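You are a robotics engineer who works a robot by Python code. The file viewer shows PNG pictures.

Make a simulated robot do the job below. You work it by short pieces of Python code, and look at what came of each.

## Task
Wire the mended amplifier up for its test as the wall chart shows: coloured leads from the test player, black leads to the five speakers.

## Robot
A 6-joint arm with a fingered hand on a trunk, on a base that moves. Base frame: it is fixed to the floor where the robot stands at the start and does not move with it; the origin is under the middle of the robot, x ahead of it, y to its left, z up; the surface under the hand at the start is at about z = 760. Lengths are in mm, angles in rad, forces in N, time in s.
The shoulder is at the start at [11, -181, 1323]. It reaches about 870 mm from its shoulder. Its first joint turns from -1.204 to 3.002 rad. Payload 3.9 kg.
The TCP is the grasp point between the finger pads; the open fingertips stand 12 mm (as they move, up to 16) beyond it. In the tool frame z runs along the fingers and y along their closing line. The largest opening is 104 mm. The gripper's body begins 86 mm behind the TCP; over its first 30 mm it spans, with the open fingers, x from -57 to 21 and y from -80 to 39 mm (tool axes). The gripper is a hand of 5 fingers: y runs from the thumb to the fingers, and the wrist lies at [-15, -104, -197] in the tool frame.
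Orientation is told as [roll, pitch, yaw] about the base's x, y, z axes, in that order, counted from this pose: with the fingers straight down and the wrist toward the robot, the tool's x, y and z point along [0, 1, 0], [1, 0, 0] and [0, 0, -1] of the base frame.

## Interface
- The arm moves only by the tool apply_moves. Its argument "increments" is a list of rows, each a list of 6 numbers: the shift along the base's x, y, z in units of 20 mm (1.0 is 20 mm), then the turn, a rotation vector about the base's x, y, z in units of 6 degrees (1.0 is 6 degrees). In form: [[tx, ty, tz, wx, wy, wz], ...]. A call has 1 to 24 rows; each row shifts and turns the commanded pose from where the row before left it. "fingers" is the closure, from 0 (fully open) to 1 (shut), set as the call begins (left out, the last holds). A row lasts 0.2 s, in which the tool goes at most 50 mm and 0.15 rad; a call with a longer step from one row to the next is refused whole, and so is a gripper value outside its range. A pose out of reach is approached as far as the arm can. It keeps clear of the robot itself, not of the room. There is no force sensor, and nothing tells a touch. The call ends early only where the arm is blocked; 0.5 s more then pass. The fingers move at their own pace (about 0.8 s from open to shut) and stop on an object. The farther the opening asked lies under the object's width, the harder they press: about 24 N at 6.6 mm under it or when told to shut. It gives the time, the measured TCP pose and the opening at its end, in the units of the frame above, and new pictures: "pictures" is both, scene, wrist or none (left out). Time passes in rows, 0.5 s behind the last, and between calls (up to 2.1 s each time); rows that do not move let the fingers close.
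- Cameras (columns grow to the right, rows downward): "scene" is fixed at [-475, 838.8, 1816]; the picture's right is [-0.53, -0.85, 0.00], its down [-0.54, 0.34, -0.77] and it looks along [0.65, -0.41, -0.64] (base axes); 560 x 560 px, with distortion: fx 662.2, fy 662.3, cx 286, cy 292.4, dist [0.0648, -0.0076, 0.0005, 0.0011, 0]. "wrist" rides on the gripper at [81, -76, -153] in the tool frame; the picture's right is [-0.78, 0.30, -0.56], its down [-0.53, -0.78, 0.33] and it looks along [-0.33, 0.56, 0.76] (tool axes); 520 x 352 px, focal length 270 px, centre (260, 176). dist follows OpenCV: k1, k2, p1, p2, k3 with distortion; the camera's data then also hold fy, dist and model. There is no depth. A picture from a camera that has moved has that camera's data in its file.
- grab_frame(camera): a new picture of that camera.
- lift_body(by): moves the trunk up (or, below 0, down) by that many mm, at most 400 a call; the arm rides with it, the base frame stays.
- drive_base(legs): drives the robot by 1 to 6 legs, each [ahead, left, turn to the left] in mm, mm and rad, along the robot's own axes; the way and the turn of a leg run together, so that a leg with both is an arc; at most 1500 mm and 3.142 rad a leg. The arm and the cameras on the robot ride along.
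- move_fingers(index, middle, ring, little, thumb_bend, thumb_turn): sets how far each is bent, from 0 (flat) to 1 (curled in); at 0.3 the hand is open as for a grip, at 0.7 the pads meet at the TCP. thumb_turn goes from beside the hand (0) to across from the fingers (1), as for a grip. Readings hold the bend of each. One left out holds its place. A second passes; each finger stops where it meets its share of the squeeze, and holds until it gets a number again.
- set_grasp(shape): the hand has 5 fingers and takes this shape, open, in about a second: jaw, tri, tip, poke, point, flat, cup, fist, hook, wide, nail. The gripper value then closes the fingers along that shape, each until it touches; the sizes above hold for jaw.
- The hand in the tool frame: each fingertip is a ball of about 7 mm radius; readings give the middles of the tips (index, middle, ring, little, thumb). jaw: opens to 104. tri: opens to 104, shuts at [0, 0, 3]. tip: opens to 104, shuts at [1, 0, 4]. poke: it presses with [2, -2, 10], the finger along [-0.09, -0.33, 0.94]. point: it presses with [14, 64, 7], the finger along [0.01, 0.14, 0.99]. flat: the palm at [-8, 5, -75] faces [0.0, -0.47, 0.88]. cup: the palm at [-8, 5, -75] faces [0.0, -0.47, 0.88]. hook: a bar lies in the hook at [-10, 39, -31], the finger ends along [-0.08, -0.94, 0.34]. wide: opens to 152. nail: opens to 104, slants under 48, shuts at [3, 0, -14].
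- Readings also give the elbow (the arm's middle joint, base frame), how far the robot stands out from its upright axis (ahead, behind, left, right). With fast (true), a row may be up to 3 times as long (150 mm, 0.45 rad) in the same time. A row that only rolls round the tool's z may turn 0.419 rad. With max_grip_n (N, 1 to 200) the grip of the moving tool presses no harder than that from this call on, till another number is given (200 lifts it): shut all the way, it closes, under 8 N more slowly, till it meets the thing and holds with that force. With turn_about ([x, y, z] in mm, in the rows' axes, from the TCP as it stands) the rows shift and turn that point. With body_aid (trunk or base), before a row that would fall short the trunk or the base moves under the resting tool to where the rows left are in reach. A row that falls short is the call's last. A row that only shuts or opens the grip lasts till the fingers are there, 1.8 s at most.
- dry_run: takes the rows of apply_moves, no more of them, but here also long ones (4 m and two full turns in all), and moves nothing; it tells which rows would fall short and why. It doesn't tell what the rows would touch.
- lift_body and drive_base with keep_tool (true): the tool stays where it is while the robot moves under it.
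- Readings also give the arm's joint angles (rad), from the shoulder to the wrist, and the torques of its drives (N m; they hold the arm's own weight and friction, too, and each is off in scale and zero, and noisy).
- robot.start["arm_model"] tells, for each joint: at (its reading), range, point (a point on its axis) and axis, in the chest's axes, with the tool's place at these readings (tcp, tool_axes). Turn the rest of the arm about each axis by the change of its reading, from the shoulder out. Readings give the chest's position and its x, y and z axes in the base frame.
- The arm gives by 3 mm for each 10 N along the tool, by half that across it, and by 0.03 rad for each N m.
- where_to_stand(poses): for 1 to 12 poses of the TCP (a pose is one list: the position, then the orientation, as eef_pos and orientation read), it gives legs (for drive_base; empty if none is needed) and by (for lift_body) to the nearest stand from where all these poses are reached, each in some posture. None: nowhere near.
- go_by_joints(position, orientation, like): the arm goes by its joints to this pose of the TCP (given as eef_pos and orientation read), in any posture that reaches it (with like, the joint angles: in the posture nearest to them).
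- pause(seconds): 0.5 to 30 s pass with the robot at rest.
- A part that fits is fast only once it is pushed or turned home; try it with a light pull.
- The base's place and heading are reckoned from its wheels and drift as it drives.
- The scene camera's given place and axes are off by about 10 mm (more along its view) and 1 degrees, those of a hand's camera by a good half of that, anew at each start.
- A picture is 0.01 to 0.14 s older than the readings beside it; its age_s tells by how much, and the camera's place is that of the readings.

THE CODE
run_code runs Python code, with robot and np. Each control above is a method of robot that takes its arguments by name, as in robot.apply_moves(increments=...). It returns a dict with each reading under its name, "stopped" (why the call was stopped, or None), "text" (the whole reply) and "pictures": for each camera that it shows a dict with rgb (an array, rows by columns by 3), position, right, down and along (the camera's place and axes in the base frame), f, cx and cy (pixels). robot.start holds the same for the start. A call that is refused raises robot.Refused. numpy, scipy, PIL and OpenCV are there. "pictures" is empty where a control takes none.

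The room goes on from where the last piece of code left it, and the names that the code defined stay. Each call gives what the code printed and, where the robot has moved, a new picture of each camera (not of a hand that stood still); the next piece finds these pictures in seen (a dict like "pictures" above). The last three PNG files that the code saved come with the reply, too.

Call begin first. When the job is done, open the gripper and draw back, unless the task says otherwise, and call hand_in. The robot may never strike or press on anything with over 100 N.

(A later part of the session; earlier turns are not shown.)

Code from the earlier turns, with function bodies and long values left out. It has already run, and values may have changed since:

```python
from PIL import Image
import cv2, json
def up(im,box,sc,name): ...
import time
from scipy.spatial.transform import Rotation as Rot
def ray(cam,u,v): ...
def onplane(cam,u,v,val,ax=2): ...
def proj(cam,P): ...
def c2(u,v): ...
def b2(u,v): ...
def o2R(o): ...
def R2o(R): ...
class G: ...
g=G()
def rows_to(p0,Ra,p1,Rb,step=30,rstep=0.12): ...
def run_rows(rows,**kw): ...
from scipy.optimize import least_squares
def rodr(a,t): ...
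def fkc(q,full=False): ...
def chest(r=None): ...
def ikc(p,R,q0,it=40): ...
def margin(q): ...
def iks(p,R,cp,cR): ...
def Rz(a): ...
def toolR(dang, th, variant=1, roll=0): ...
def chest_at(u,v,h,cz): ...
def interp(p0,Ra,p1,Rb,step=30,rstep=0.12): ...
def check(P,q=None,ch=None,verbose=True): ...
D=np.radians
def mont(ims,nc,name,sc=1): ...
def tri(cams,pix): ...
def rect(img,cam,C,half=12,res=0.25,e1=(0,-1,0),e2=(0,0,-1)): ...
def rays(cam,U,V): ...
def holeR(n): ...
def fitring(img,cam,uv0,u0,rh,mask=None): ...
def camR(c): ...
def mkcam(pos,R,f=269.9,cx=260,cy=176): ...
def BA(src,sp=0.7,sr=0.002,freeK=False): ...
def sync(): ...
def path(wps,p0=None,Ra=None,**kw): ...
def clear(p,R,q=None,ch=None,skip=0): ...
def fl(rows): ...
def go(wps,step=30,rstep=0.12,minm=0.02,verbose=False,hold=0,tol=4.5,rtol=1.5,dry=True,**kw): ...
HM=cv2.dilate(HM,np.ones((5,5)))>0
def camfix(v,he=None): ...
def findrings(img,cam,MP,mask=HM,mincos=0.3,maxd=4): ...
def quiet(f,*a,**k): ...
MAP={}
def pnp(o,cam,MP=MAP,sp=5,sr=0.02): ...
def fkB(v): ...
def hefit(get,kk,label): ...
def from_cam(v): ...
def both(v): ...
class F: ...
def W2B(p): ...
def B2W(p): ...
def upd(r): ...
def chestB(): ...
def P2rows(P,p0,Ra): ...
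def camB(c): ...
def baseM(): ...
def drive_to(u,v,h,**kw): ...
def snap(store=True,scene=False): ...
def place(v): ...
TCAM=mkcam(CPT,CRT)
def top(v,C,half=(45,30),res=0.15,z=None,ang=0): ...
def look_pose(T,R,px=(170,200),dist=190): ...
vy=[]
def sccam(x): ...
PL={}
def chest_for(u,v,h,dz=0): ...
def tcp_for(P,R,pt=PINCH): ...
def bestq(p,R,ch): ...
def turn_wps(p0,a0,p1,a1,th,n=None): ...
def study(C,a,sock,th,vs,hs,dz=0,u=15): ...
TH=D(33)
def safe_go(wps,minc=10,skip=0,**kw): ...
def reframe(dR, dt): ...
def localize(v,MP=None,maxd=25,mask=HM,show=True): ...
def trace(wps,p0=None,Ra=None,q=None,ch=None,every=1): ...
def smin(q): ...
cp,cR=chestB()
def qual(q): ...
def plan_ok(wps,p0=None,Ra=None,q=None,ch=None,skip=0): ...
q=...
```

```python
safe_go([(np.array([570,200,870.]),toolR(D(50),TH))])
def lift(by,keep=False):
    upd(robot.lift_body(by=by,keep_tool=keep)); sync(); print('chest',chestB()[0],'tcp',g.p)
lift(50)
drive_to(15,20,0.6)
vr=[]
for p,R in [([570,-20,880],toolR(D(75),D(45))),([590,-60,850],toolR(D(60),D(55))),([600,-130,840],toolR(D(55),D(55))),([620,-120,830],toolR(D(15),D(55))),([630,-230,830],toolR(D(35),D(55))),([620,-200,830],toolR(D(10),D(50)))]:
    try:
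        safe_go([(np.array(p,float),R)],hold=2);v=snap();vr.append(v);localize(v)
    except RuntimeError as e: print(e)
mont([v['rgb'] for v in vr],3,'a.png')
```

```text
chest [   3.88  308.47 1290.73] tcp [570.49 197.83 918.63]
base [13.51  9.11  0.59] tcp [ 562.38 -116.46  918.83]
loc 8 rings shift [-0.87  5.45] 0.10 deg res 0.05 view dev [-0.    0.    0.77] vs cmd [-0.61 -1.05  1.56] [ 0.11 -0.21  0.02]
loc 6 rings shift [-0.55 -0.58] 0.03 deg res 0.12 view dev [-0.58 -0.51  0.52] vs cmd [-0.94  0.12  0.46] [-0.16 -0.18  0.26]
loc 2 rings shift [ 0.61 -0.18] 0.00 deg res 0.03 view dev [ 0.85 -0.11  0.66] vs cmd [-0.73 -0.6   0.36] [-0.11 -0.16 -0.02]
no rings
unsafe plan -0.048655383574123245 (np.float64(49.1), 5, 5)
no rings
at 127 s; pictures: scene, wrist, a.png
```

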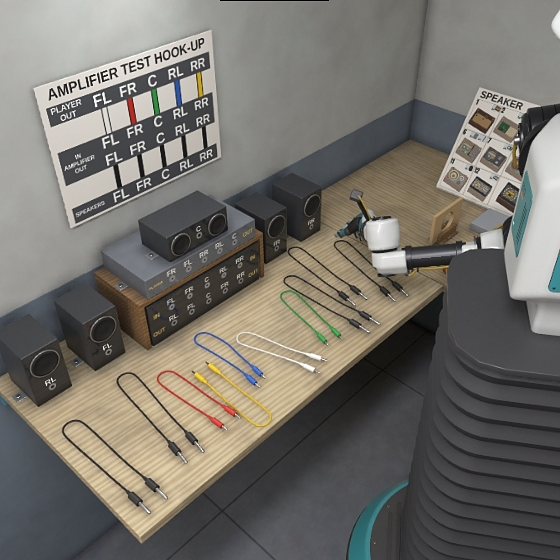

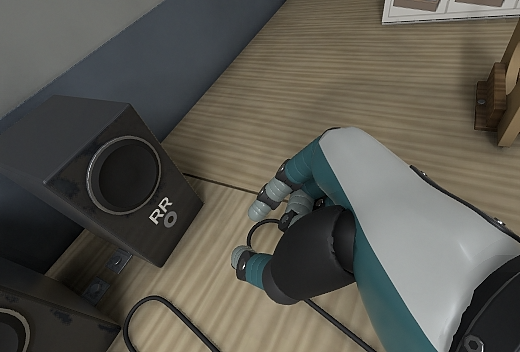

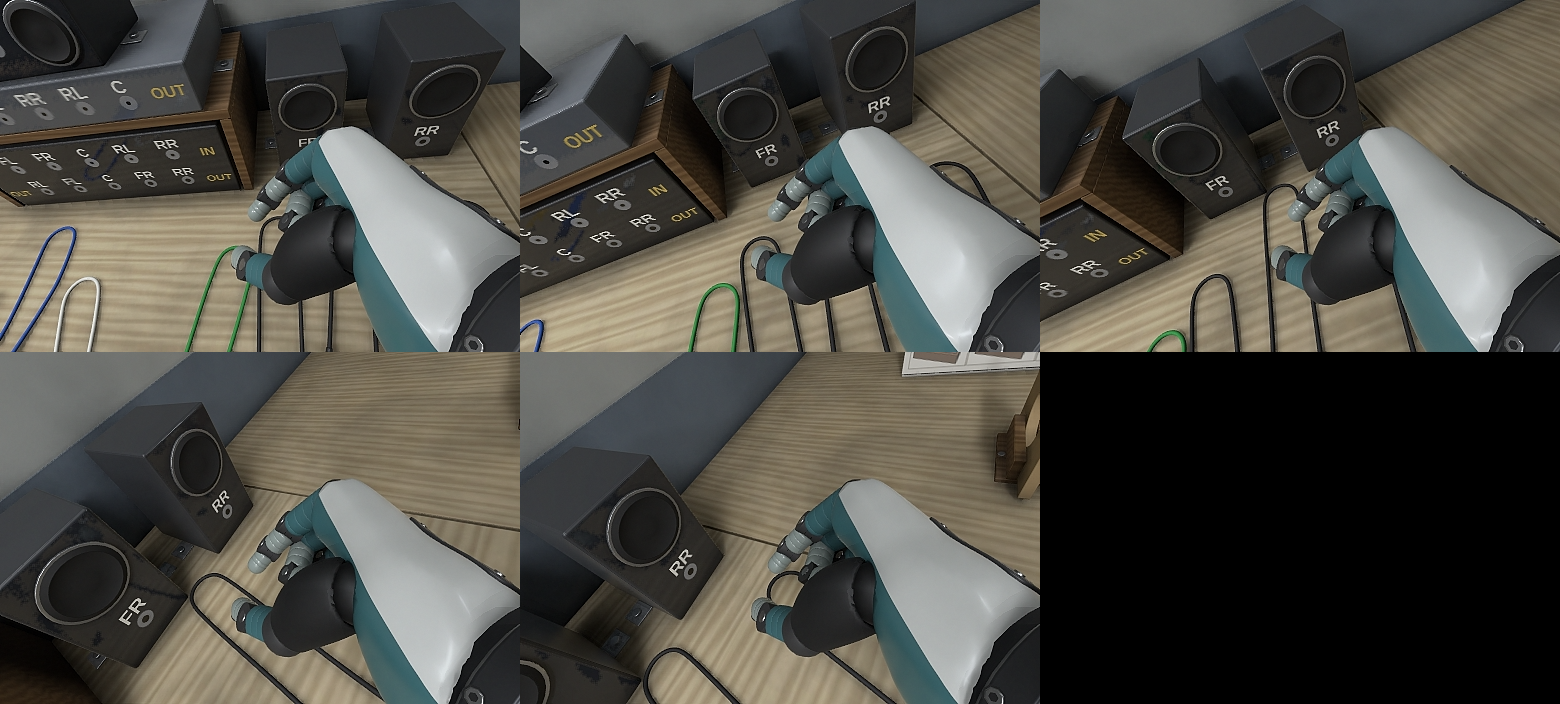

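```python
for v in vr: place(v)
o={'S_FR':{1:(251,160),2:(186,191),3:(145,265)},'S_RR':{0:(425,144),1:(360,117),2:(292,141),3:(227,160),4:(170,219)}}
for n,oo in o.items():
    cs=[];ps=[]
    for k,p in oo.items():
        c=vr[k].get('camm',vr[k]['cam']) if k<2 else vr[k]['cam']
        f=fitring(vr[k]['rgb'],c,p,722.5,3.6);cs.append(c);ps.append(f[0]);print(n,k,f[0],round(f[1],1),onplane(c,*f[0],792),onplane(c,*f[0],722.5,0))
    print(n,tri(cs,ps))
def find_path(p1,a1,th1=None,p0=None,a0=None,th0=None,q=None,ch=None,n=40,zr=(815,880),minc=15,skip=0,pre=[],post=[],box=None,seed=0,good=0.28):
    # from present pose (heading a0) to p1 (heading a1), turning through the headings between
    th1=TH if th1 is None else th1; rng=np.random.default_rng(seed)
    ps=np.array(pre[-1][0] if pre else (g.cp if p0 is None else p0),float); Rs=pre[-1][1] if pre else (g.cR if p0 is None else toolR(a0,TH))
    if a0 is None:
        y=Rs[:,1];a0=np.arctan2(y[0],-y[1]);a0=(a0+1.2)%(2*np.pi)-1.2
    p1=np.array(p1,float);best=(-99,None)
    ns=max(1,int(np.ceil(abs(a1-a0)/1.1)))
    if ns==1: ns=2
    for t in range(n):
        wps=list(pre)
        base=best[2] if (best[1] is not None and t>n//3) else np.zeros((ns-1,3)); sc=25 if (best[1] is not None and t>n//3) else 70
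        off=base+rng.normal(0,1,(ns-1,3))*[sc,sc,sc*.3]*(t>0)
        for k in range(1,ns):
            p=ps+(p1-ps)*k/ns+off[k-1];p[2]=np.clip(p[2],*zr)
            wps.append((p,toolR(a0+(a1-a0)*k/ns,th1)))
        wps+=[(p1,toolR(a1,th1))]+list(post)
        m,cl,qe=plan_ok(wps,None if p0 is None else p0,None if p0 is None else Rs,q,ch,skip)
        if m<-5: continue
        scv=min(m,good)+min(0,(cl[0]-minc)/30)-np.abs(off).sum()/4000
        if scv>best[0]: best=(scv,wps,off,m,cl)
        if t==0 and m>=good*0.75 and cl[0]>=minc: break
    if best[1] is None: raise RuntimeError('no path')
    print('path q %.2f'%best[3],best[4],[w[0].round(0) for w in best[1]])
    if best[3]<0.05 or best[4][0]<minc-8: raise RuntimeError('poor path')
    return best[1]
C=PL['k5a'];R=toolR(np.pi,TH)
t0=time.time();wps=find_path(tcp_for(C,R)+[45,0,50],np.pi);print(time.time()-t0)
go(wps,hold=2,verbose=True);v=snap();vk=[v]
Image.fromarray(top(v,(C+PL['k5b'])/2,(70,50),0.15,ang=np.pi)).save('a.png')
```

```text
S_FR 1 [251.12 160.63] 10.7 [722.8  -64.05 792.  ] [722.5  -64.09 792.27]
S_FR 2 [185.21 191.58] 10.3 [721.25 -63.85 792.  ] [722.5  -63.34 790.91]
S_FR 3 [145.17 266.17] 9.4 [723.93 -63.87 792.  ] [722.5  -63.92 793.35]
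S_FR [722.12 -63.94 792.51]
S_RR 0 [426.18 142.38] 29.6 [ 719.64 -203.1   792.  ] [ 722.5  -204.94  788.91]
S_RR 1 [359.91 116.28] 10.2 [ 722.98 -199.46  792.  ] [ 722.5  -199.25  792.43]
S_RR 2 [291.69 140.06] 10.0 [ 721.72 -198.5   792.  ] [ 722.5  -198.64  791.32]
S_RR 3 [227.1 159.1] 11.2 [ 723.94 -199.16  792.  ] [ 722.5  -198.26  793.35]
S_RR 4 [170.15 218.93] 10.2 [ 722.04 -198.55  792.  ] [ 722.5  -198.7   791.51]
S_RR [ 715.5  -196.88  798.32]
path q 0.29 (np.float64(32.8), 4, 4) [array([574., -73., 828.]), array([ 589., -202.,  816.]), array([ 479., -146.,  820.])]
4.480343580245972
margin 0.35 jump 0.51 minq6 0.32 [ 0.08  0.84  0.    1.32  1.66 -1.66 -0.97]
at [ 477.58 -147.48  819.33] err [-1.4  -1.64 -0.39] [ 0.06 -0.17 -0.12]
at 134 s; pictures: scene, wrist, a.png
```

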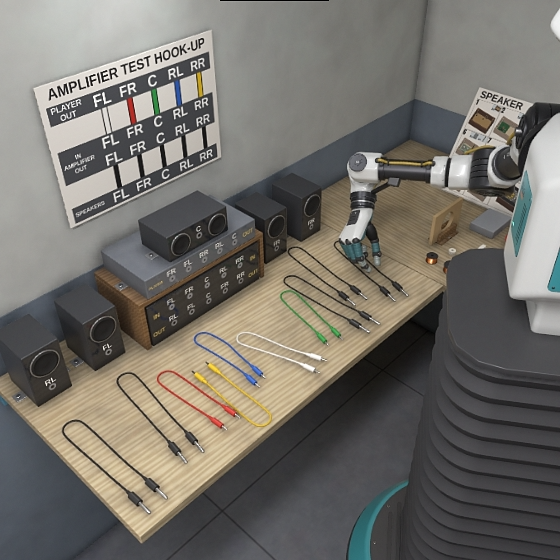

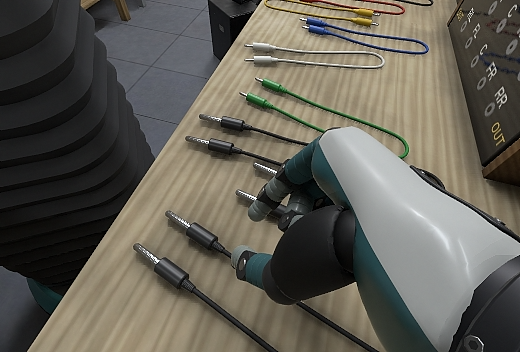

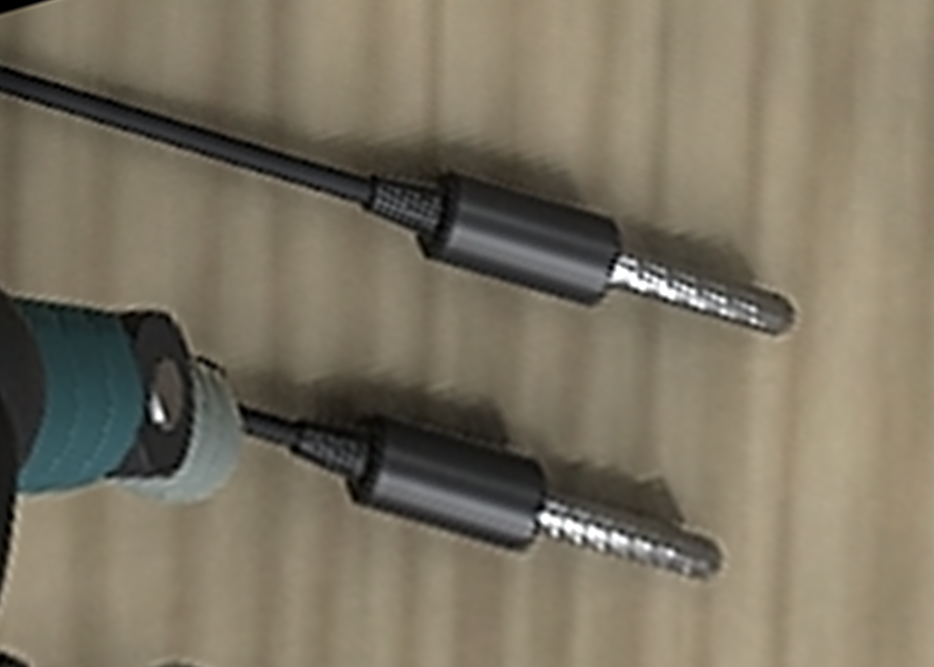

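```python
MAP2={'S_RL':np.array([722.5,591,792]),'S_FL':np.array([722.5,456,792]),'S_FR':np.array([722.5,-64,792]),'S_RR':np.array([722.5,-199,792])}
ALL={**MAP,**MAP2}
from scipy.ndimage import map_coordinates, spline_filter
DIM={'k':dict(r=6.75,L=26.,rp=3.17,Lp=30.),'c':dict(r=5.5,L=24.,rp=1.75,Lp=14.)}
def unit(a): return a/np.linalg.norm(a,axis=-1,keepdims=True)
def dirv(a,e): return np.array([np.cos(a)*np.cos(e),np.sin(a)*np.cos(e),np.sin(e)])
def outline(C,d,dm,cp):
    # C: middle of body; returns 3D contour points, outward offsets, tag
    r,L,rp,Lp=dm['r'],dm['L'],dm['rp'],dm['Lp'];pts=[];nrm=[];tag=[]
    def side(ss,rad,t):
        for s_ in ss:
            P=C+d*s_;w=cp-P;w=w-d*(w@d);D_=np.linalg.norm(w);w/=D_;n=np.cross(d,w);k=rad/D_
            for sg in(1,-1):
                o=sg*n*np.sqrt(1-k*k)+w*k;pts.append(P+rad*o);nrm.append(o);tag.append(t)
    side(np.linspace(-L/2+2.5,L/2-2.5,16),r,0)
    side(np.linspace(L/2+4,L/2+Lp-rp-1,12 if Lp>20 else 6),rp,1)
    P=C+d*(L/2+Lp-rp);w=unit(cp-P);e1=unit(d-w*(d@w));e2=np.cross(w,e1)
    for a in np.linspace(-1.1,1.1,7):
        o=e1*np.cos(a)+e2*np.sin(a);pts.append(P+rp*o);nrm.append(o);tag.append(2)
    for sg,rin,t in((1,rp,3),(-1,4.0,4)):
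        P=C+d*sg*L/2;w=cp-P;face=(w@d)*sg;w=unit(w-d*(w@d));n=np.cross(d,w)
        for y in np.linspace(rin+0.9,r-1.2,2 if r-rin<3.2 else 3):
            for s2 in(1,-1):
                pts.append(P+n*y*s2+w*np.sqrt(r*r-y*y)*(-1 if face>0 else 1));nrm.append(d*sg);tag.append(t)
    return np.array(pts),np.array(nrm),np.array(tag)
def prep(v):
    if 'sp' not in v: v['sp']=[spline_filter(cv2.GaussianBlur(v['rgb'][...,k].astype(np.float32),(0,0),0.45),3) for k in range(3)]
    return v['sp']
def edges(v,cam,C,d,dm,rngpx,mask):
    P,N,tag=outline(C,d,dm,cam['position']);uv=proj(cam,P);n2=proj(cam,P+0.3*N)-uv
    ax=unit(proj(cam,C+d)[0]-proj(cam,C)[0]);pe=np.array([-ax[1],ax[0]])
    n2=np.where((tag<2)[:,None],np.sign(n2@pe)[:,None]*pe,unit(n2))
    t=np.arange(-rngpx-.5,rngpx+.51,0.125);Q=uv[:,None]+t[None,:,None]*n2[:,None]
    I=np.stack([map_coordinates(c,[Q[...,1],Q[...,0]],order=3,prefilter=False,mode='nearest') for c in prep(v)],-1)
    dI=I[:,4:]-I[:,:-4];dl=dI.mean(-1,keepdims=True)
    G=np.sqrt(dl[...,0]**2+3*((dI-dl)**2).mean(-1));tt=t[2:-2]
    k=(G*np.exp(-0.5*(tt/(rngpx*0.9))**2)).argmax(1);off=np.zeros(len(k));w=np.zeros(len(k))
    for i,j in enumerate(k):
        while 0<j<len(tt)-1 and max(G[i,j-1],G[i,j+1])>G[i,j]: j+=1 if G[i,j+1]>G[i,j-1] else -1
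        if 0<j<len(tt)-1:
            a,b,c=G[i,j-1:j+2];off[i]=tt[j]+0.125*0.5*(a-c)/(a-2*b+c-1e-9);w[i]=min(1,b/15)
    ui=np.round(uv).astype(int);ok=(ui[:,0]>2)&(ui[:,0]<517)&(ui[:,1]>2)&(ui[:,1]<349);ui[~ok]=0
    if mask is not None: ok&=~mask[ui[:,1],ui[:,0]]
    return uv+off[:,None]*n2,n2,w*ok*np.array([1,.6,.6,.7,.7])[tag],tag
def fitplug(vs,cams,pose,x0,prior,dm,masks=None,ranges=(4,2.5,1.5,1.2),dimf=None):
    x=np.array(x0,float);masks=masks or [HM]*len(vs)
    df=dimf or (lambda x:dm)
    for rg in ranges:
        E=[edges(v,c,*pose(x),df(x),rg,m) for v,c,m in zip(vs,cams,masks)]
        def res(x):
            out=[]
            for j,(c,(e,n2,w,tag)) in enumerate(zip(cams,E)):
                P=outline(*pose(x),df(x),c['position'])[0];out.append(((proj(c,P)-e)*n2).sum(1)*w/0.2)
            res.e=out
            return np.concatenate(out+[prior(x)])
        o=least_squares(res,x,loss='cauchy',f_scale=max(1,rg));x=o.x
    res(x);e=np.concatenate(res.e);w=np.concatenate([a[2] for a in E])
    return x,dict(med=np.median(np.abs(e[w>0.3]/w[w>0.3]))*0.2 if (w>0.3).any() else 9,n=int((w>0.3).sum()),E=E,jac=o.jac)
def overlay(v,cam,C,d,dm,half=55,sc=6,extra=[]):
    P,_,_=outline(C,d,dm,cam['position']);uv=proj(cam,P);c=np.round(uv.mean(0)).astype(int)-half
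    im=cv2.copyMakeBorder(v['rgb'],200,200,200,200,cv2.BORDER_CONSTANT)[c[1]+200:c[1]+200+2*half,c[0]+200:c[0]+200+2*half]
    im=cv2.resize(im,None,fx=sc,fy=sc,interpolation=cv2.INTER_CUBIC)
    for p in uv: cv2.circle(im,tuple(np.round((p-c+.5)*sc-.5).astype(int)),1,(255,0,255),-1)
    for X,col in extra:
        for p in proj(cam,X): cv2.circle(im,tuple(np.round((p-c+.5)*sc-.5).astype(int)),2,col,-1)
    return im
def toppx(C,half,res,ang,x,y):
    e1=np.array([np.cos(ang),np.sin(ang),0]);e2=np.array([np.sin(ang),-np.cos(ang),0]);return np.array(C,float)+(x*res-half[0])*e1+(y*res-half[1])*e2
C0=(PL['k5a']+PL['k5b'])/2
Ca=toppx(C0,(70,50),0.15,np.pi,448,484);Cb=toppx(C0,(70,50),0.15,np.pi,522,240);print(Ca,Cb)
for p,R in [(Ca+[40,-40,45],toolR(D(150),D(25),1,D(-25))),(Ca+[75,15,35],toolR(D(165),D(40),1,D(15))),(Ca+[25,10,40],toolR(D(165),D(15),1,D(20)))]:
    try: safe_go([(p,R)],hold=2);vk.append(snap())
    except RuntimeError as e: print(e)
mont([v['rgb'] for v in vk],2,'a.png')
ims=[]
for C in (Ca,Cb):
    for v in vk:
        x,inf=fitplug([v],[v['cam']],lambda x:(np.array([x[0],x[1],766.75]),dirv(x[2],0)),[C[0],C[1],D(165)],lambda x:np.zeros(0),DIM['k'])
        print(x[:2],np.degrees(x[2]),inf['med'],inf['n']);ims.append(overlay(v,v['cam'],np.r_[x[:2],766.75],dirv(x[2],0),DIM['k'],48,4))
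mont(ims,4,'b.png')
```

```text
[ 429.29 -141.54  766.5 ] [ 418.19 -178.14  766.5 ]
unsafe plan 0.10578074197674736 (np.float64(-3.4), 19, 7)
[ 430.21 -142.12] 163.60538105202045 0.11493524558035234 64
[ 429.21 -142.3 ] 163.59645860071012 0.11977117017196309 63
[ 429.57 -142.09] 163.98501593574744 0.12655298104074683 66
[ 419.31 -178.63] 163.6112861266872 0.07624811185905768 61
[ 418.44 -178.84] 163.59510673237565 0.14985901779367028 68
[ 418.63 -178.69] 163.82305084833254 0.12827994610582016 71
at 137 s; pictures: scene, wrist, a.png, b.png
```

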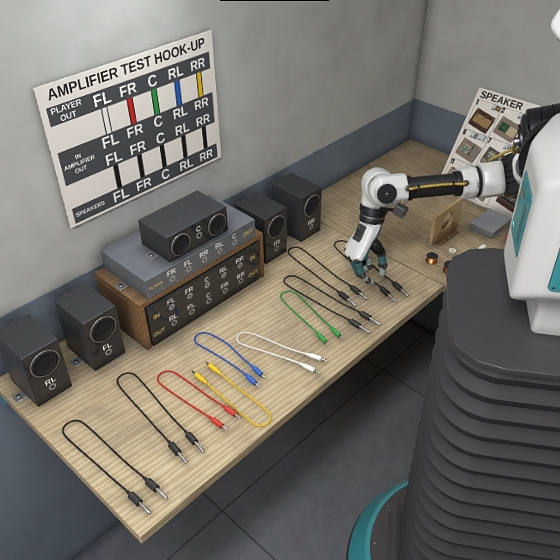

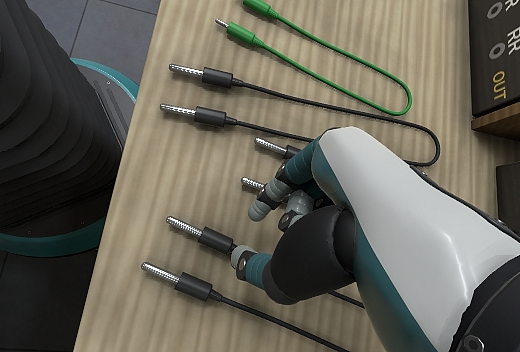

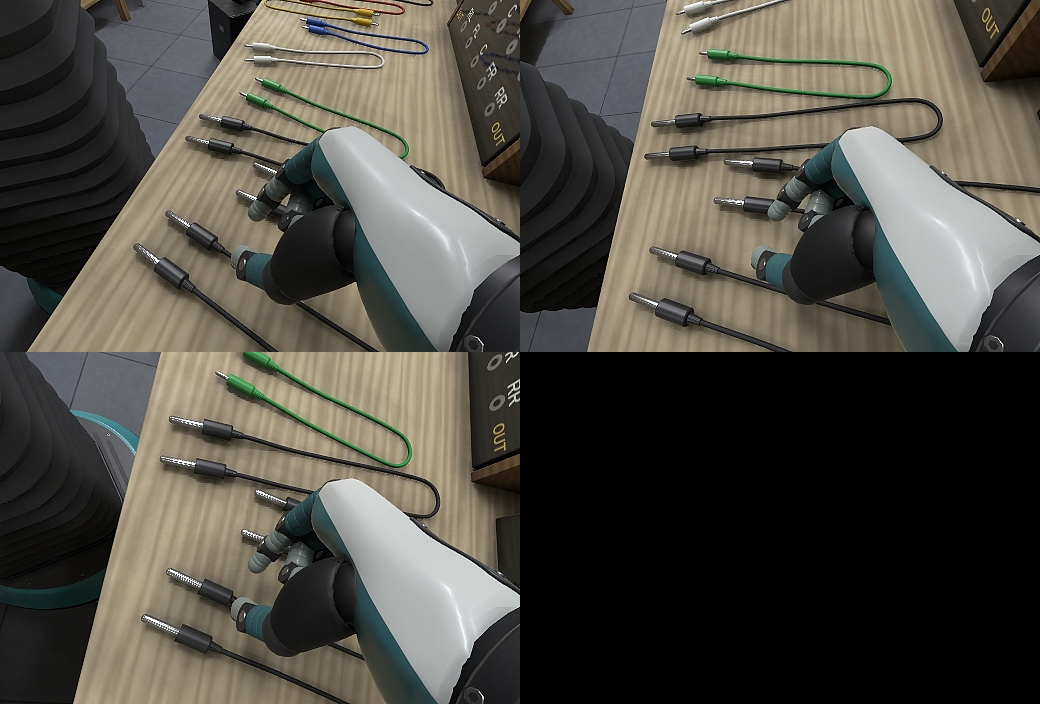

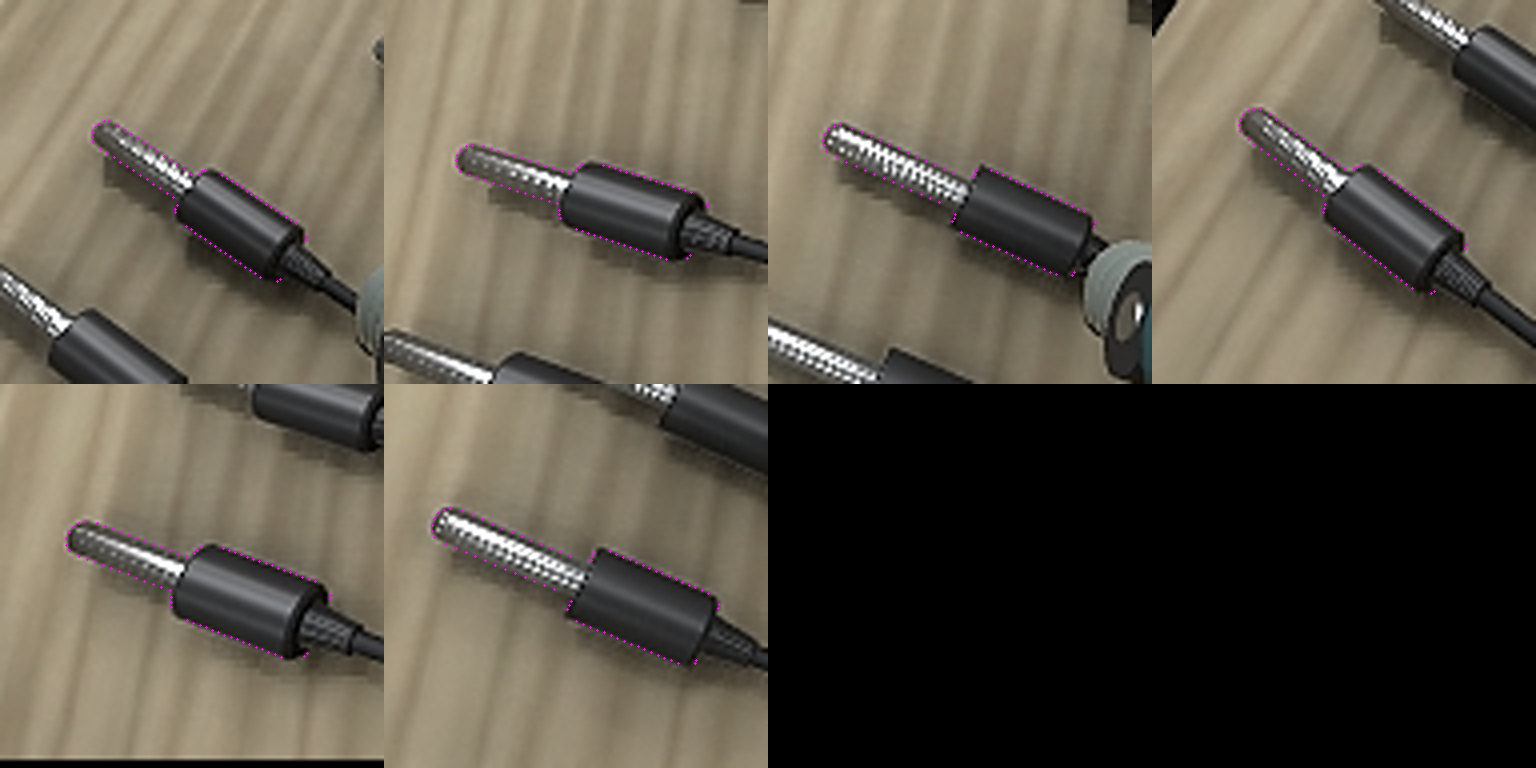

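```python
for C in ([429.6,-142.2],[418.7,-178.7]):
  for v in vk:
    x,inf=fitplug([v],[v['cam']],lambda x:(np.array([x[0],x[1],766.75]),dirv(x[2],0)),[C[0],C[1],D(163.6),6.75,25.5,3.17,30],lambda x:np.zeros(0),None,dimf=lambda x:dict(r=x[3],L=x[4],rp=x[5],Lp=x[6]),ranges=(2,1.5,1.2))
    print(x[:2],x[3:],inf['med'])
  x,inf=fitplug(vk,[v['cam'] for v in vk],lambda x:(x[:3],dirv(x[3],x[4])),[C[0],C[1],766.7,D(163.6),0],lambda x:np.zeros(0),DIM['k'],ranges=(2,1.5,1.2));print('multi',x[:3],np.degrees(x[3:]))
for C in ([545,355],[544,317]):
  for v in vy:
    x,inf=fitplug([v],[v['cam']],lambda x:(np.array([x[0],x[1],765.5]),dirv(x[2],0)),[C[0],C[1],0,5.5,24,1.75,14],lambda x:np.zeros(0),None,dimf=lambda x:dict(r=x[3],L=x[4],rp=x[5],Lp=x[6]))
    print(x[:2],x[3:],inf['med'])
  x,inf=fitplug(vy,[v['cam'] for v in vy],lambda x:(x[:3],dirv(x[3],x[4])),[x[0],x[1],765.5,0,0],lambda x:np.zeros(0),DIM['c'],ranges=(2,1.5,1.2));print('multi',x[:3],np.degrees(x[3:]))
print(np.array(g.errs))
```

```text
[ 430.01 -141.99] [ 6.65 25.43  1.66 30.45] 0.06302392762328896
[ 428.87 -142.22] [ 6.79 25.05  2.2  30.45] 0.12479633685177438
[ 429.2  -141.95] [ 6.69 25.25  2.06 29.13] 0.10861008256775034
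multi [ 429.72 -142.25  767.61] [163.69  -0.26]
[ 419.06 -178.54] [ 6.72 25.29  2.03 30.43] 0.09116683386737973
[ 418.18 -178.75] [ 6.81 25.22  3.   30.15] 0.09269037360466781
Traceback (most recent call last):
  File "code28", line 4, in <module>
    x,inf=fitplug([v],[v['cam']],lambda x:(np.array([x[0],x[1],766.75]),dirv(x[2],0)),[C[0],C[1],D(163.6),6.75,25.5,3.17,30],lambda x:np.zeros(0),None,dimf=lambda x:dict(r=x[3],L=x[4],rp=x[5],Lp=x[6]),ranges=(2,1.5,1.2))
          ~~~~~~~^^^^^^^^^^^^^^^^^^^^^^^^^^^^^^^^^^^^^^^^^^^^^^^^^^^^^^^^^^^^^^^^^^^^^^^^^^^^^^^^^^^^^^^^^^^^^^^^^^^^^^^^^^^^^^^^^^^^^^^^^^^^^^^^^^^^^^^^^^^^^^^^^^^^^^^^^^^^^^^^^^^^^^^^^^^^^^^^^^^^^^^^^^^^^^^^^^^^^^^^^^^
  File "code27", line 57, in fitplug
    o=least_squares(res,x,loss='cauchy',f_scale=max(1,rg));x=o.x
  File "code27", line 54, in res
    P=outline(*pose(x),df(x),c['position'])[0];out.append(((proj(c,P)-e)*n2).sum(1)*w/0.2)
                                                            ~~~~~~~~~^~
ValueError: operands could not be broadcast together with shapes (61,2) (73,2)
at 137 s; pictures: none, as the robot has not moved
```

```python
DIM={'k':dict(r=6.75,L=25.3,rp=3.1,Lp=30.3,big=1),'c':dict(r=5.5,L=24.,rp=1.75,Lp=14.,big=0)}
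def outline(C,d,dm,cp):
    r,L,rp,Lp=dm['r'],dm['L'],dm['rp'],dm['Lp'];pts=[];nrm=[];tag=[]
    def side(ss,rad,t):
        P=C+ss[:,None]*d;w=cp-P;w=w-np.outer(w@d,d);D_=np.linalg.norm(w,axis=1,keepdims=True);w=w/D_;n=np.cross(d,w);k=rad/D_
        for sg in(1,-1):
            o=sg*n*np.sqrt(1-k*k)+w*k;pts.extend(P+rad*o);nrm.extend(o);tag.extend([t]*len(ss))
    side(np.linspace(-L/2+2.5,L/2-2.5,16),r,0)
    side(np.linspace(L/2+4,L/2+Lp-rp-1,12 if dm['big'] else 6),rp,1)
    P=C+d*(L/2+Lp-rp);w=unit(cp-P);e1=unit(d-w*(d@w));e2=np.cross(w,e1)
    for a in np.linspace(-1.1,1.1,7):
        o=e1*np.cos(a)+e2*np.sin(a);pts.append(P+rp*o);nrm.append(o);tag.append(2)
    for sg,rin,t in((1,rp,3),(-1,3.8,4)):
        P=C+d*sg*L/2;w=cp-P;face=(w@d)*sg;w=unit(w-d*(w@d));n=np.cross(d,w)
        for y in np.linspace(rin+0.7,r-1.2,2):
            for s2 in(1,-1):
                pts.append(P+n*y*s2+w*np.sqrt(r*r-y*y)*(-1 if face>0 else 1));nrm.append(d*sg);tag.append(t)
    return np.array(pts),np.array(nrm),np.array(tag)
for C in ([545,355],[544,317]):
  for v in vy:
    x,inf=fitplug([v],[v['cam']],lambda x:(np.array([x[0],x[1],765.5]),dirv(x[2],0)),[C[0],C[1],0],lambda x:np.zeros(0),DIM['c'])
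    x,inf=fitplug([v],[v['cam']],lambda x:(np.array([x[0],x[1],765.5]),dirv(x[2],0)),[*x,5.5,24,1.75,14],lambda x:np.zeros(0),None,dimf=lambda x:dict(r=x[3],L=x[4],rp=x[5],Lp=x[6],big=0),ranges=(1.5,1.2))
    print(x[:2],x[3:],inf['med'])
  x,inf=fitplug(vy,[v['cam'] for v in vy],lambda x:(x[:3],dirv(x[3],x[4])),[x[0],x[1],765.5,0,0],lambda x:np.zeros(0),DIM['c'],ranges=(2,1.5,1.2));print('multi',x[:3],np.degrees(x[3:]))
print(np.array(g.errs))
C=np.array([429.5,-142.2,766.75]);a=D(163.7);R=toolR(a,TH)
pg=tcp_for(C-dirv(a,0)*1.5,R)
safe_go([(pg+[0,0,22],R)],skip=2,fingers=0.76,hold=3,verbose=True);v=snap()
print(g.r['opening'],g.tips)
x,inf=fitplug([v],[v['cam']],lambda x:(np.array([x[0],x[1],766.75]),dirv(x[2],0)),[C[0],C[1],a],lambda x:np.zeros(0),DIM['k'])
print(x[:2],np.degrees(x[2]),v['p']-g.cp)
Image.fromarray(overlay(v,v['cam'],np.r_[x[:2],766.75],dirv(x[2],0),DIM['k'],70,6,[(v['p']+g.tips@v['R'].T,(255,255,0))])).save('a.png')
up(robot.grab_frame(camera='scene')['pictures']['scene']['rgb'],(340,230,420,310),10,'b.png')
```

```text
code29:18: RuntimeWarning: invalid value encountered in sqrt
  pts.append(P+n*y*s2+w*np.sqrt(r*r-y*y)*(-1 if face>0 else 1));nrm.append(d*sg);tag.append(t)
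[543.67 355.71] [ 5.24 24.26  1.61 13.96] 0.12209739952344661
[543.07 355.56] [ 5.22 24.71  1.03 13.98] 0.14446371261146893
multi [544.04 356.2  763.74] [-1.55  0.4 ]
[543.01 317.54] [ 5.4  23.79  1.57 14.13] 0.0714488559521902
[542.16 317.46] [ 5.46 24.27  1.67 13.77] 0.053985341593291304
multi [542.4  317.57 765.12] [-1.23  0.03]
[[-0.92 -2.07  0.83  0.1  -0.2   0.07]
 [-0.82  0.67 -0.27 -0.26 -0.11  0.16]
 [-2.19 -1.13 -0.37 -0.16 -0.24 -0.02]
 [-0.21 -1.13 -0.47  0.07 -0.04 -0.25]
 [-2.7   0.16  0.03 -0.02 -0.2  -0.17]
 [ 0.23 -0.69  0.96  0.29 -0.22 -0.14]
 [-1.4  -1.64 -0.39  0.06 -0.17 -0.12]
 [-1.29  0.92  0.03  0.02  0.33 -0.05]
 [-2.8   0.01  0.33  0.03  0.11  0.17]]
margin 0.68 jump 0.19 minq6 1.15 [-0.3   0.98  0.    1.55  1.88 -1.18 -0.84]
at [ 431.86 -141.71  791.73] err [-1.29  1.24 -0.24] [ 0.28 -0.08  0.2 ]
25.1 [[  0.8  19.9   3.9]
 [ -8.4  -4.2 -47.1]
 [-24.6  -7.3 -55. ]
 [-36.8  -9.1 -62.4]
 [  0.4 -19.7   2.8]]
[ 430.33 -141.23] 163.74303057229116 [-2.02  1.51 -0.47]
at 139 s; pictures: scene, wrist, a.png, b.png
```

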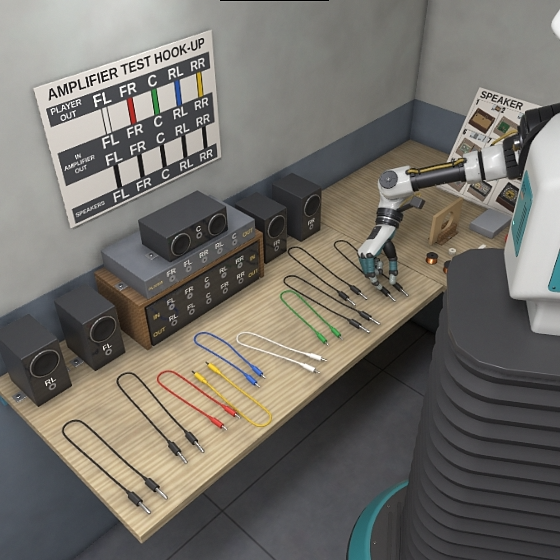

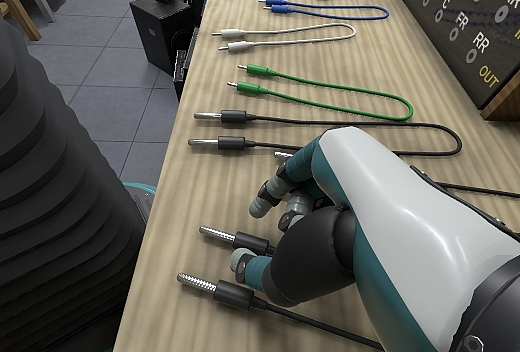

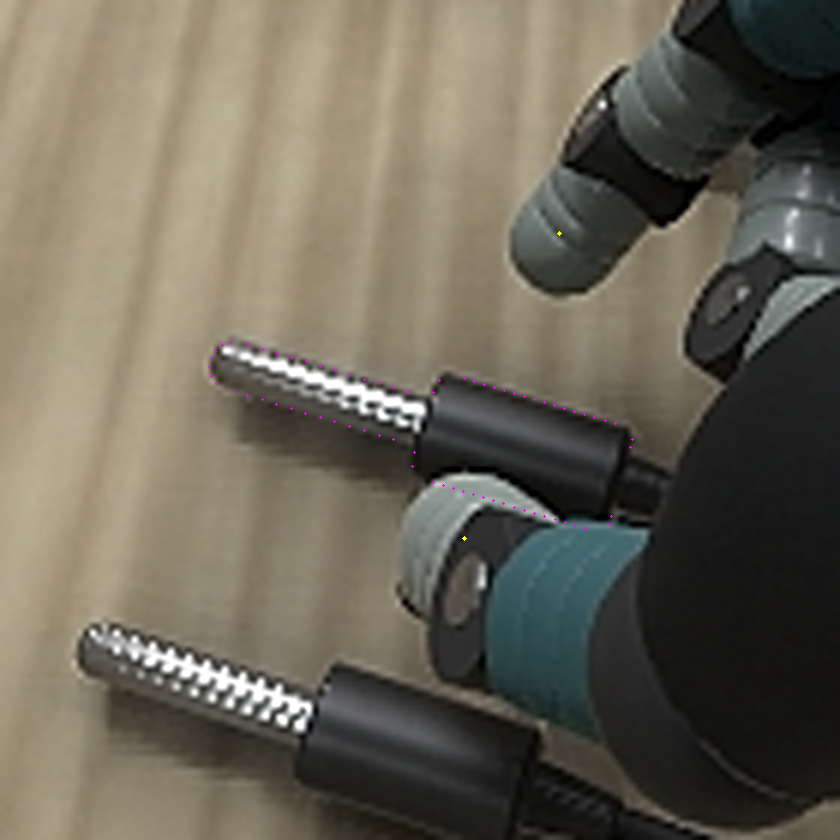

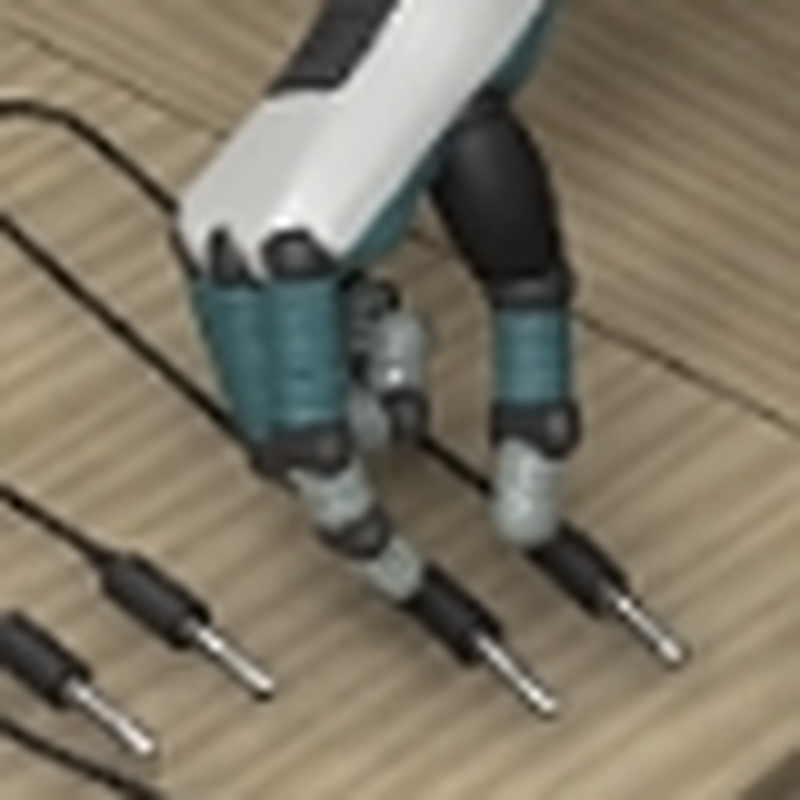

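```python
_go=go
def go(wps,adapt=True,**kw):
    r=_go(wps,**kw)
    if adapt:
        n=min(len(g.errs)+1,6);e=g.errs[-1]
        g.cp=g.cp+e[:3]/n;g.cR=Rot.from_rotvec(np.radians(e[3:])/n).as_matrix()@g.cR
    return r
def rel(d,w=None,**kw):
    R=g.cR if w is None else Rot.from_rotvec(w).as_matrix()@g.cR
    kw.setdefault('adapt',False)
    return go([(g.cp+np.array(d,float),R)],**kw)
def stay(n=3,**kw): return upd(robot.apply_moves(increments=[[0]*6]*n,**kw))
m=np.mean(g.errs,0);g.cp=g.cp+m[:3]
C=np.r_[x[:2],766.75];a=x[2]
pin_c=(g.tips[0]+g.tips[4])/2;print(pin_c)
tgt=tcp_for(C-dirv(a,0)*1.5,v['R'],np.array([0.3,-0.2,3.7]));dlt=tgt-v['p'];dlt[2]=tgt[2]-(v['p'][2]+g.cp[2])/2;print(dlt)
rel([dlt[0],dlt[1],0]);rel([0,0,dlt[2]],step=6,hold=1,verbose=True);v1=snap();print(g.tips[[0,4]],v1['tq'])
stay(5,fingers=1.0);v2=snap();print(g.r['opening'],g.tips[[0,4]],g.p-g.cp,v2['tq'])
rel([0,0,20],step=5,hold=2,verbose=True);v3=snap();print(g.r['opening'],g.tips[[0,4]],v3['tq'])
def crop(v,box=(165,175,295,285),sc=4): return cv2.resize(v['rgb'][box[1]:box[3],box[0]:box[2]],None,fx=sc,fy=sc,interpolation=cv2.INTER_CUBIC)
mont([crop(v) for v in (v1,v2,v3)],3,'a.png')
up(robot.grab_frame(camera='scene')['pictures']['scene']['rgb'],(340,230,420,310),8,'b.png')
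```

```text
[0.6  0.1  3.35]
[  2.88  -0.66 -22.06]
margin 0.77 jump 0.04 minq6 1.20 [-0.24  0.9   0.    1.46  1.81 -1.24 -0.88]
at [ 433.3  -143.81  773.23] err [-1.38  0.17  3.28] [ 0.17 -0.05  0.25]
[[  0.8  19.9   3.9]
 [  1.6 -19.8   2.6]] [ 4.74 11.63  0.34  2.7   0.   -0.07  0.03]
3.6 [[  0.5   9.4   4.6]
 [  2.4 -12.    3.2]] [-1.19  0.94  3.18] [ 3.15 12.5   0.66  2.46 -0.21  0.3  -0.19]
margin 0.78 jump 0.02 minq6 1.20 [-0.28  0.97  0.    1.53  1.87 -1.2  -0.84]
at [ 433.91 -143.85  789.43] err [-0.77  0.12 -0.52] [ 0.17 -0.05  0.2 ]
2.5 [[  1.2   9.5   5.1]
 [  1.1 -11.7   3.4]] [ 5.78 12.93  0.66  3.28  0.34 -0.1   0.06]
at 143 s; pictures: scene, wrist, a.png, b.png
```

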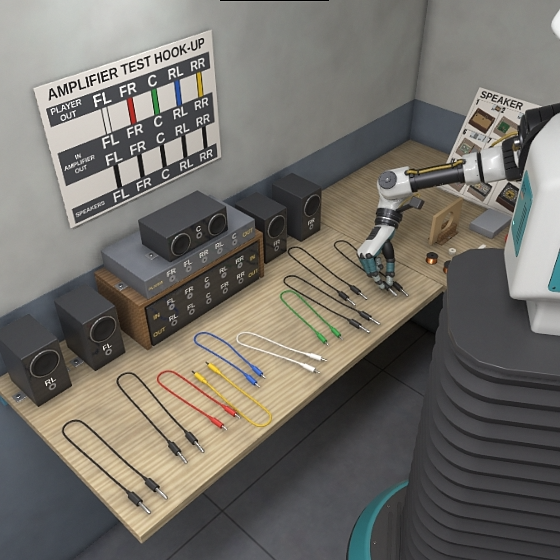

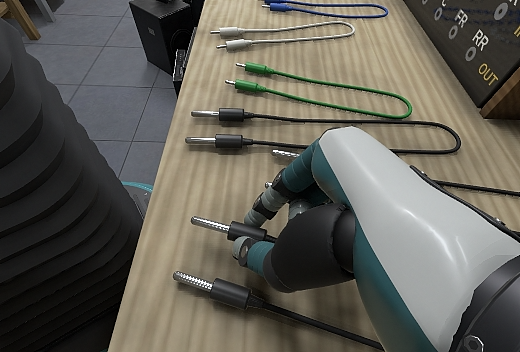

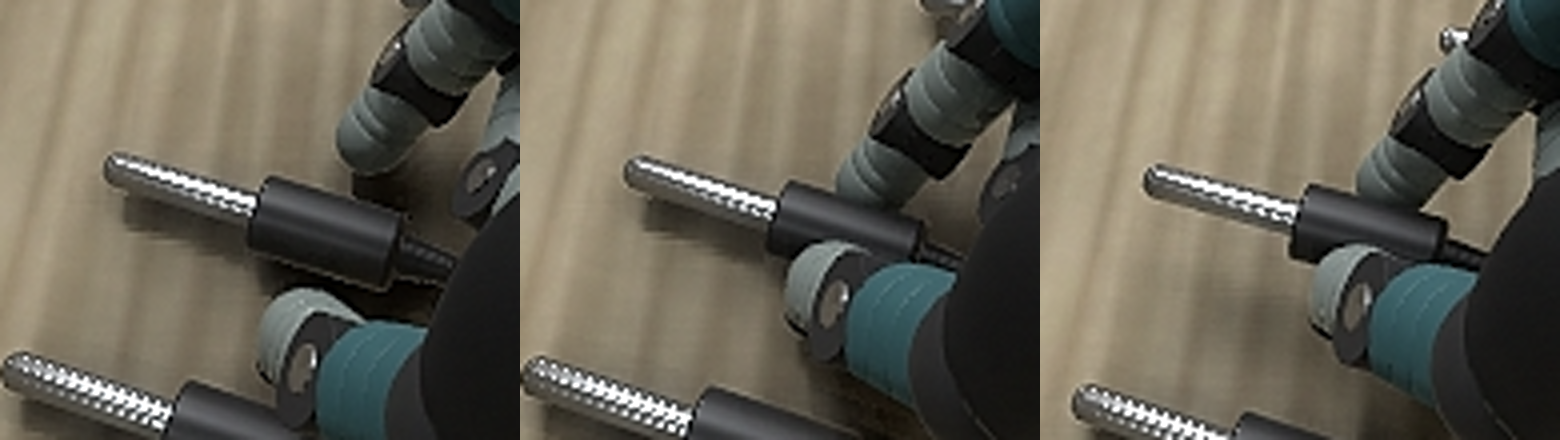

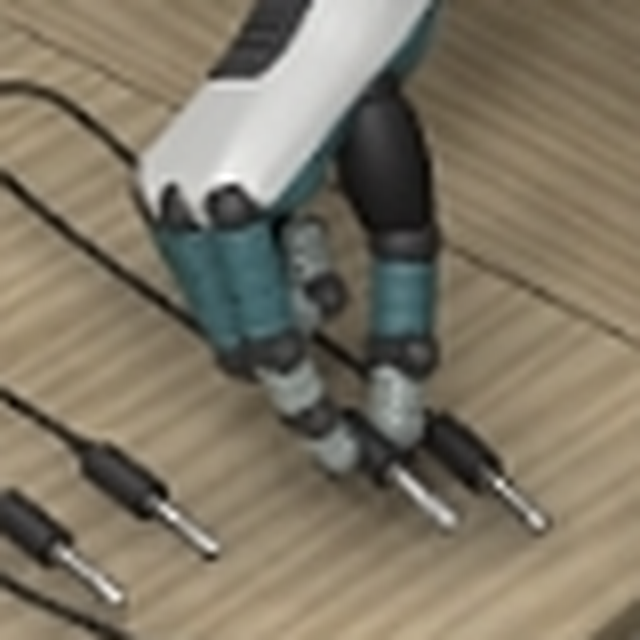

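```python
def handmask(v):
    M=np.zeros((352,520),np.uint8)
    cv2.fillPoly(M,[np.array([(520,352),(378,352),(355,284),(300,306),(268,290),(262,255),(275,232),(280,200),(280,163),(325,124),(365,124),(420,163),(520,225)])],1)
    it,th=proj(TCAM,v['tips'][[0,4]])
    cv2.circle(M,tuple(np.round(th+[1,0]).astype(int)),15,1,-1)
    cv2.line(M,tuple(np.round(th+[4,4]).astype(int)),(290,270),1,28)
    cv2.line(M,tuple(np.round(it).astype(int)),(300,170),1,23)
    return M>0
def inhand_pose(x,th=None):
    # x: along, side, up offsets in a plug frame leaning th; yaw, pitch
    th=TH if th is None else th
    B=np.array([[np.cos(th),0,np.sin(th)],[0,-1,0],[np.sin(th),0,-np.cos(th)]]).T  # cols: along, left, up in tool
    return B@x[:3],B@dirv(x[3],x[4])
def to_inhand(Ct,dt,th=None):
    th=TH if th is None else th
    B=np.array([[np.cos(th),0,np.sin(th)],[0,-1,0],[np.sin(th),0,-np.cos(th)]]).T
    c=B.T@Ct;d=B.T@dt;return np.r_[c,np.arctan2(d[1],d[0]),np.arcsin(d[2])]
def fmt(x): return 'C %s yaw %.1f pitch %.1f'%(x[:3],np.degrees(x[3]),np.degrees(x[4]))
dm=DIM['k'];ims=[]
x0=to_inhand(v1['R'].T@(C-v1['p']),v1['R'].T@dirv(a,0));print('expected',fmt(x0))
for v in (v1,v2):
    x,inf=fitplug([v],[v['cam']],lambda x:(np.array([x[0],x[1],766.75]),dirv(x[2],0)),[C[0],C[1],a],lambda x:np.zeros(0),dm,[handmask(v)])
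    xi=to_inhand(v['R'].T@(np.r_[x[:2],766.75]-v['p']),v['R'].T@dirv(x[2],0));print(x[:2],np.degrees(x[2]),v['p'],fmt(xi),inf['med'],inf['n'])
for v in (v1,v2,v3):
    print('tips',to_inhand(v['tips'][0],np.ones(3)*.5)[:3],to_inhand(v['tips'][4],np.ones(3)*.5)[:3])
    for sd in ([5,5,0.05,.2,.001],[5,5,0.05,.2,.1],[5,5,5,.2,.1]):
        x,inf=fitplug([v],[TCAM],inhand_pose,xi,lambda x:(x-xi)/sd,dm,[handmask(v)]);print('  ',fmt(x),round(inf['med'],2),inf['n'],np.sqrt(np.diag(np.linalg.inv(inf['jac'].T@inf['jac'])))*[1,1,1,57,57])
    w=dict(v);w['rgb']=np.where(handmask(v)[...,None],v['rgb']//2+np.array([0,0,60],np.uint8),v['rgb']).astype(np.uint8)
    ims.append(overlay(w,TCAM,*inhand_pose(x),dm,52,5,[(v['tips'][[0,4]],(255,255,0))]))
mont(ims,3,'a.png')
```

```text
expected C [ 3.85 -1.52 -6.15] yaw -0.2 pitch 0.0
[ 429.26 -142.37] 163.88903792484012 [ 433.61 -143.77  772.89] C [ 4.57 -0.12 -6.14] yaw -0.1 pitch 0.0 0.3878412929918156 67
[ 429.28 -142.6 ] 163.45865049779678 [ 433.61 -142.96  772.8 ] C [ 4.26  0.88 -6.05] yaw -0.5 pitch -0.0 0.3475065879744714 41
tips [  2.8  -19.9   -2.84] [ 2.76 19.8  -1.31]
   C [ 4.55 -0.12 -6.05] yaw 0.0 pitch -0.0 0.36 67 [0.14 0.06 0.05 0.26 0.06]
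   C [ 4.55 -0.14 -6.05] yaw 0.1 pitch -2.6 0.48 67 [0.12 0.06 0.05 0.41 0.81]
   C [3.06 3.18 1.25] yaw -2.6 pitch -4.4 0.23 65 [0.24 0.36 0.91 0.32 0.81]
tips [ 2.92 -9.4  -3.59] [ 3.76 12.   -1.38]
   C [ 4.26  0.88 -6.05] yaw -0.6 pitch -0.0 0.3 40 [0.14 0.11 0.05 0.33 0.06]
   C [ 4.36  0.86 -6.05] yaw -1.0 pitch -1.5 0.34 40 [0.12 0.12 0.05 0.42 0.79]
   C [ 4.87 -0.31 -8.37] yaw 0.0 pitch -0.8 0.48 41 [0.39 0.73 1.69 0.7  1.19]
tips [ 3.78 -9.5  -3.62] [ 2.77 11.7  -2.25]
   C [ 3.62  1.   -6.05] yaw 1.2 pitch -0.0 0.15 37 [0.11 0.08 0.05 0.19 0.06]
   C [ 3.75  1.02 -6.05] yaw 0.8 pitch -1.4 0.18 40 [0.13 0.09 0.05 0.33 0.77]
   C [ 3.64  1.34 -5.31] yaw 0.5 pitch -1.9 0.16 40 [0.17 0.4  0.91 0.42 0.9 ]
at 143 s; pictures: a.png
```

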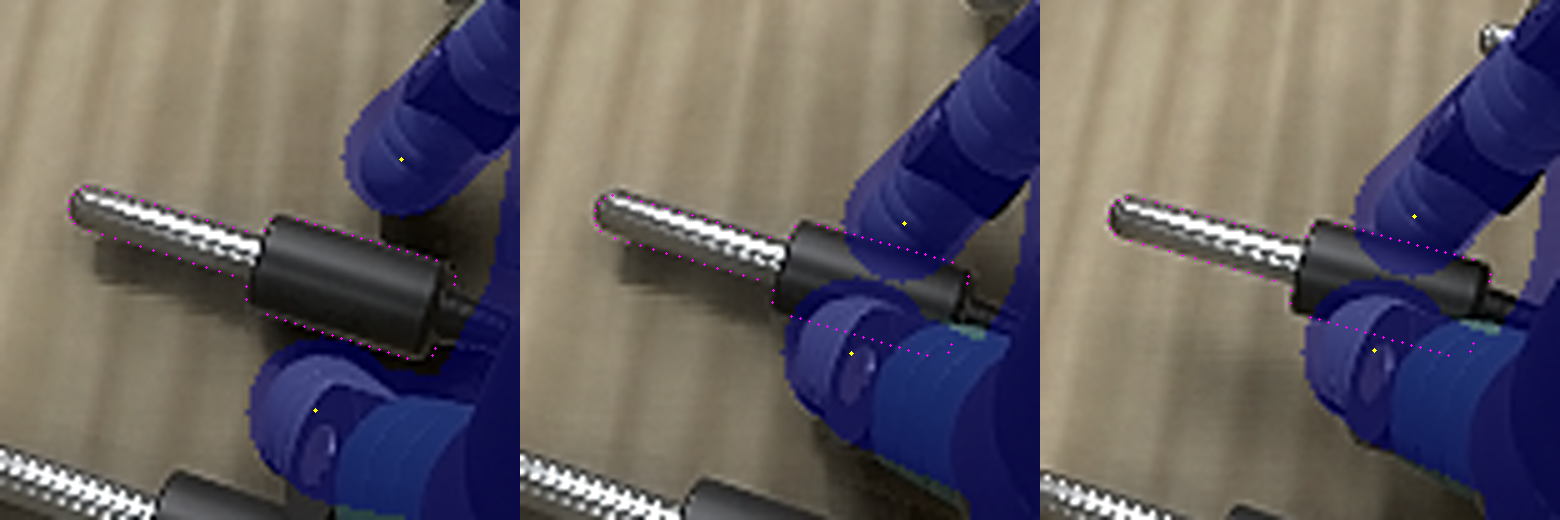

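```python
g.ih=np.array([3.7,1.0,-6.0,D(0.9),D(-1.4)]);g.dm=dm
def tip_tool(x=None):
    C,d=inhand_pose(g.ih if x is None else x);return C+d*(g.dm['L']/2+g.dm['Lp'])
def ins_pose(sock,gap,align=True):
    R=toolR(0,TH)
    if align:
        d=R@inhand_pose(g.ih)[1];w=np.cross(d,[1,0,0]);R=Rot.from_rotvec(unit(w)*np.arcsin(np.linalg.norm(w))).as_matrix()@R
    return ALL[sock]-[gap,0,0]-R@tip_tool(),R
p,R=ins_pose('S_RR',20,False)
wps=find_path(p+[-25,0,15],0,pre=[(g.cp+[0,0,35],g.cR)],post=[(p,R)],skip=2,minc=12)
go(wps,step=20,rstep=0.1,hold=2,verbose=True);v4=snap()
print(g.r['opening'],g.tips[[0,4]],v4['tq'])
def fit_inhand(v,x0=None,sd=(2,2,1.0,.1,.06),show=True,ranges=(4,2.5,1.5,1.2)):
    x0=g.ih if x0 is None else x0
    x,inf=fitplug([v],[TCAM],inhand_pose,x0,lambda x:(x-x0)/sd,g.dm,[handmask(v)],ranges=ranges)
    if show: print('inhand',fmt(x),'med %.2f n %d'%(inf['med'],inf['n']),'tip',to_inhand(tip_tool(x),np.ones(3)*.5)[:3])
    return x
x=fit_inhand(v4)
def ringpts(P,r=8,n=16):
    a=np.linspace(0,2*np.pi,n,endpoint=False);return P+np.c_[0*a,r*np.cos(a),r*np.sin(a)]
def show(v,x,sock=None,half=70,sc=6):
    ex=[]
    if sock: ex=[((ringpts(ALL[sock])-v.get('pm',v['p']))@v.get('Rm',v['R']),(0,255,0))]
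    return overlay(v,TCAM,*inhand_pose(x),g.dm,half,sc,ex)
Image.fromarray(show(v4,x,'S_RR')).save('a.png')
```

```text
path q 0.42 (np.float64(42.2), 6, 5) [array([ 435., -144.,  825.]), array([513., -34., 818.]), array([ 571., -182.,  815.]), array([ 631., -201.,  814.]), array([ 656., -201.,  799.])]
margin 0.56 jump 0.21 minq6 0.49 [ 0.11  0.37  0.    1.29 -0.48 -1.37  2.43]
at [ 656.63 -201.39  798.93] err [ 0.76 -0.71 -0.12] [-0.06  0.17  0.09]
3.4 [[  3.    9.3   6.3]
 [  3.8 -12.1   4.2]] [ 9.09  9.32  0.41  6.27 -1.39  0.01  0.11]
inhand C [ 5.48  1.7  -6.05] yaw -3.6 pitch 0.3 med 0.10 n 39 tip [48.35 -1.   -5.81]
at 152 s; pictures: scene, wrist, a.png
```

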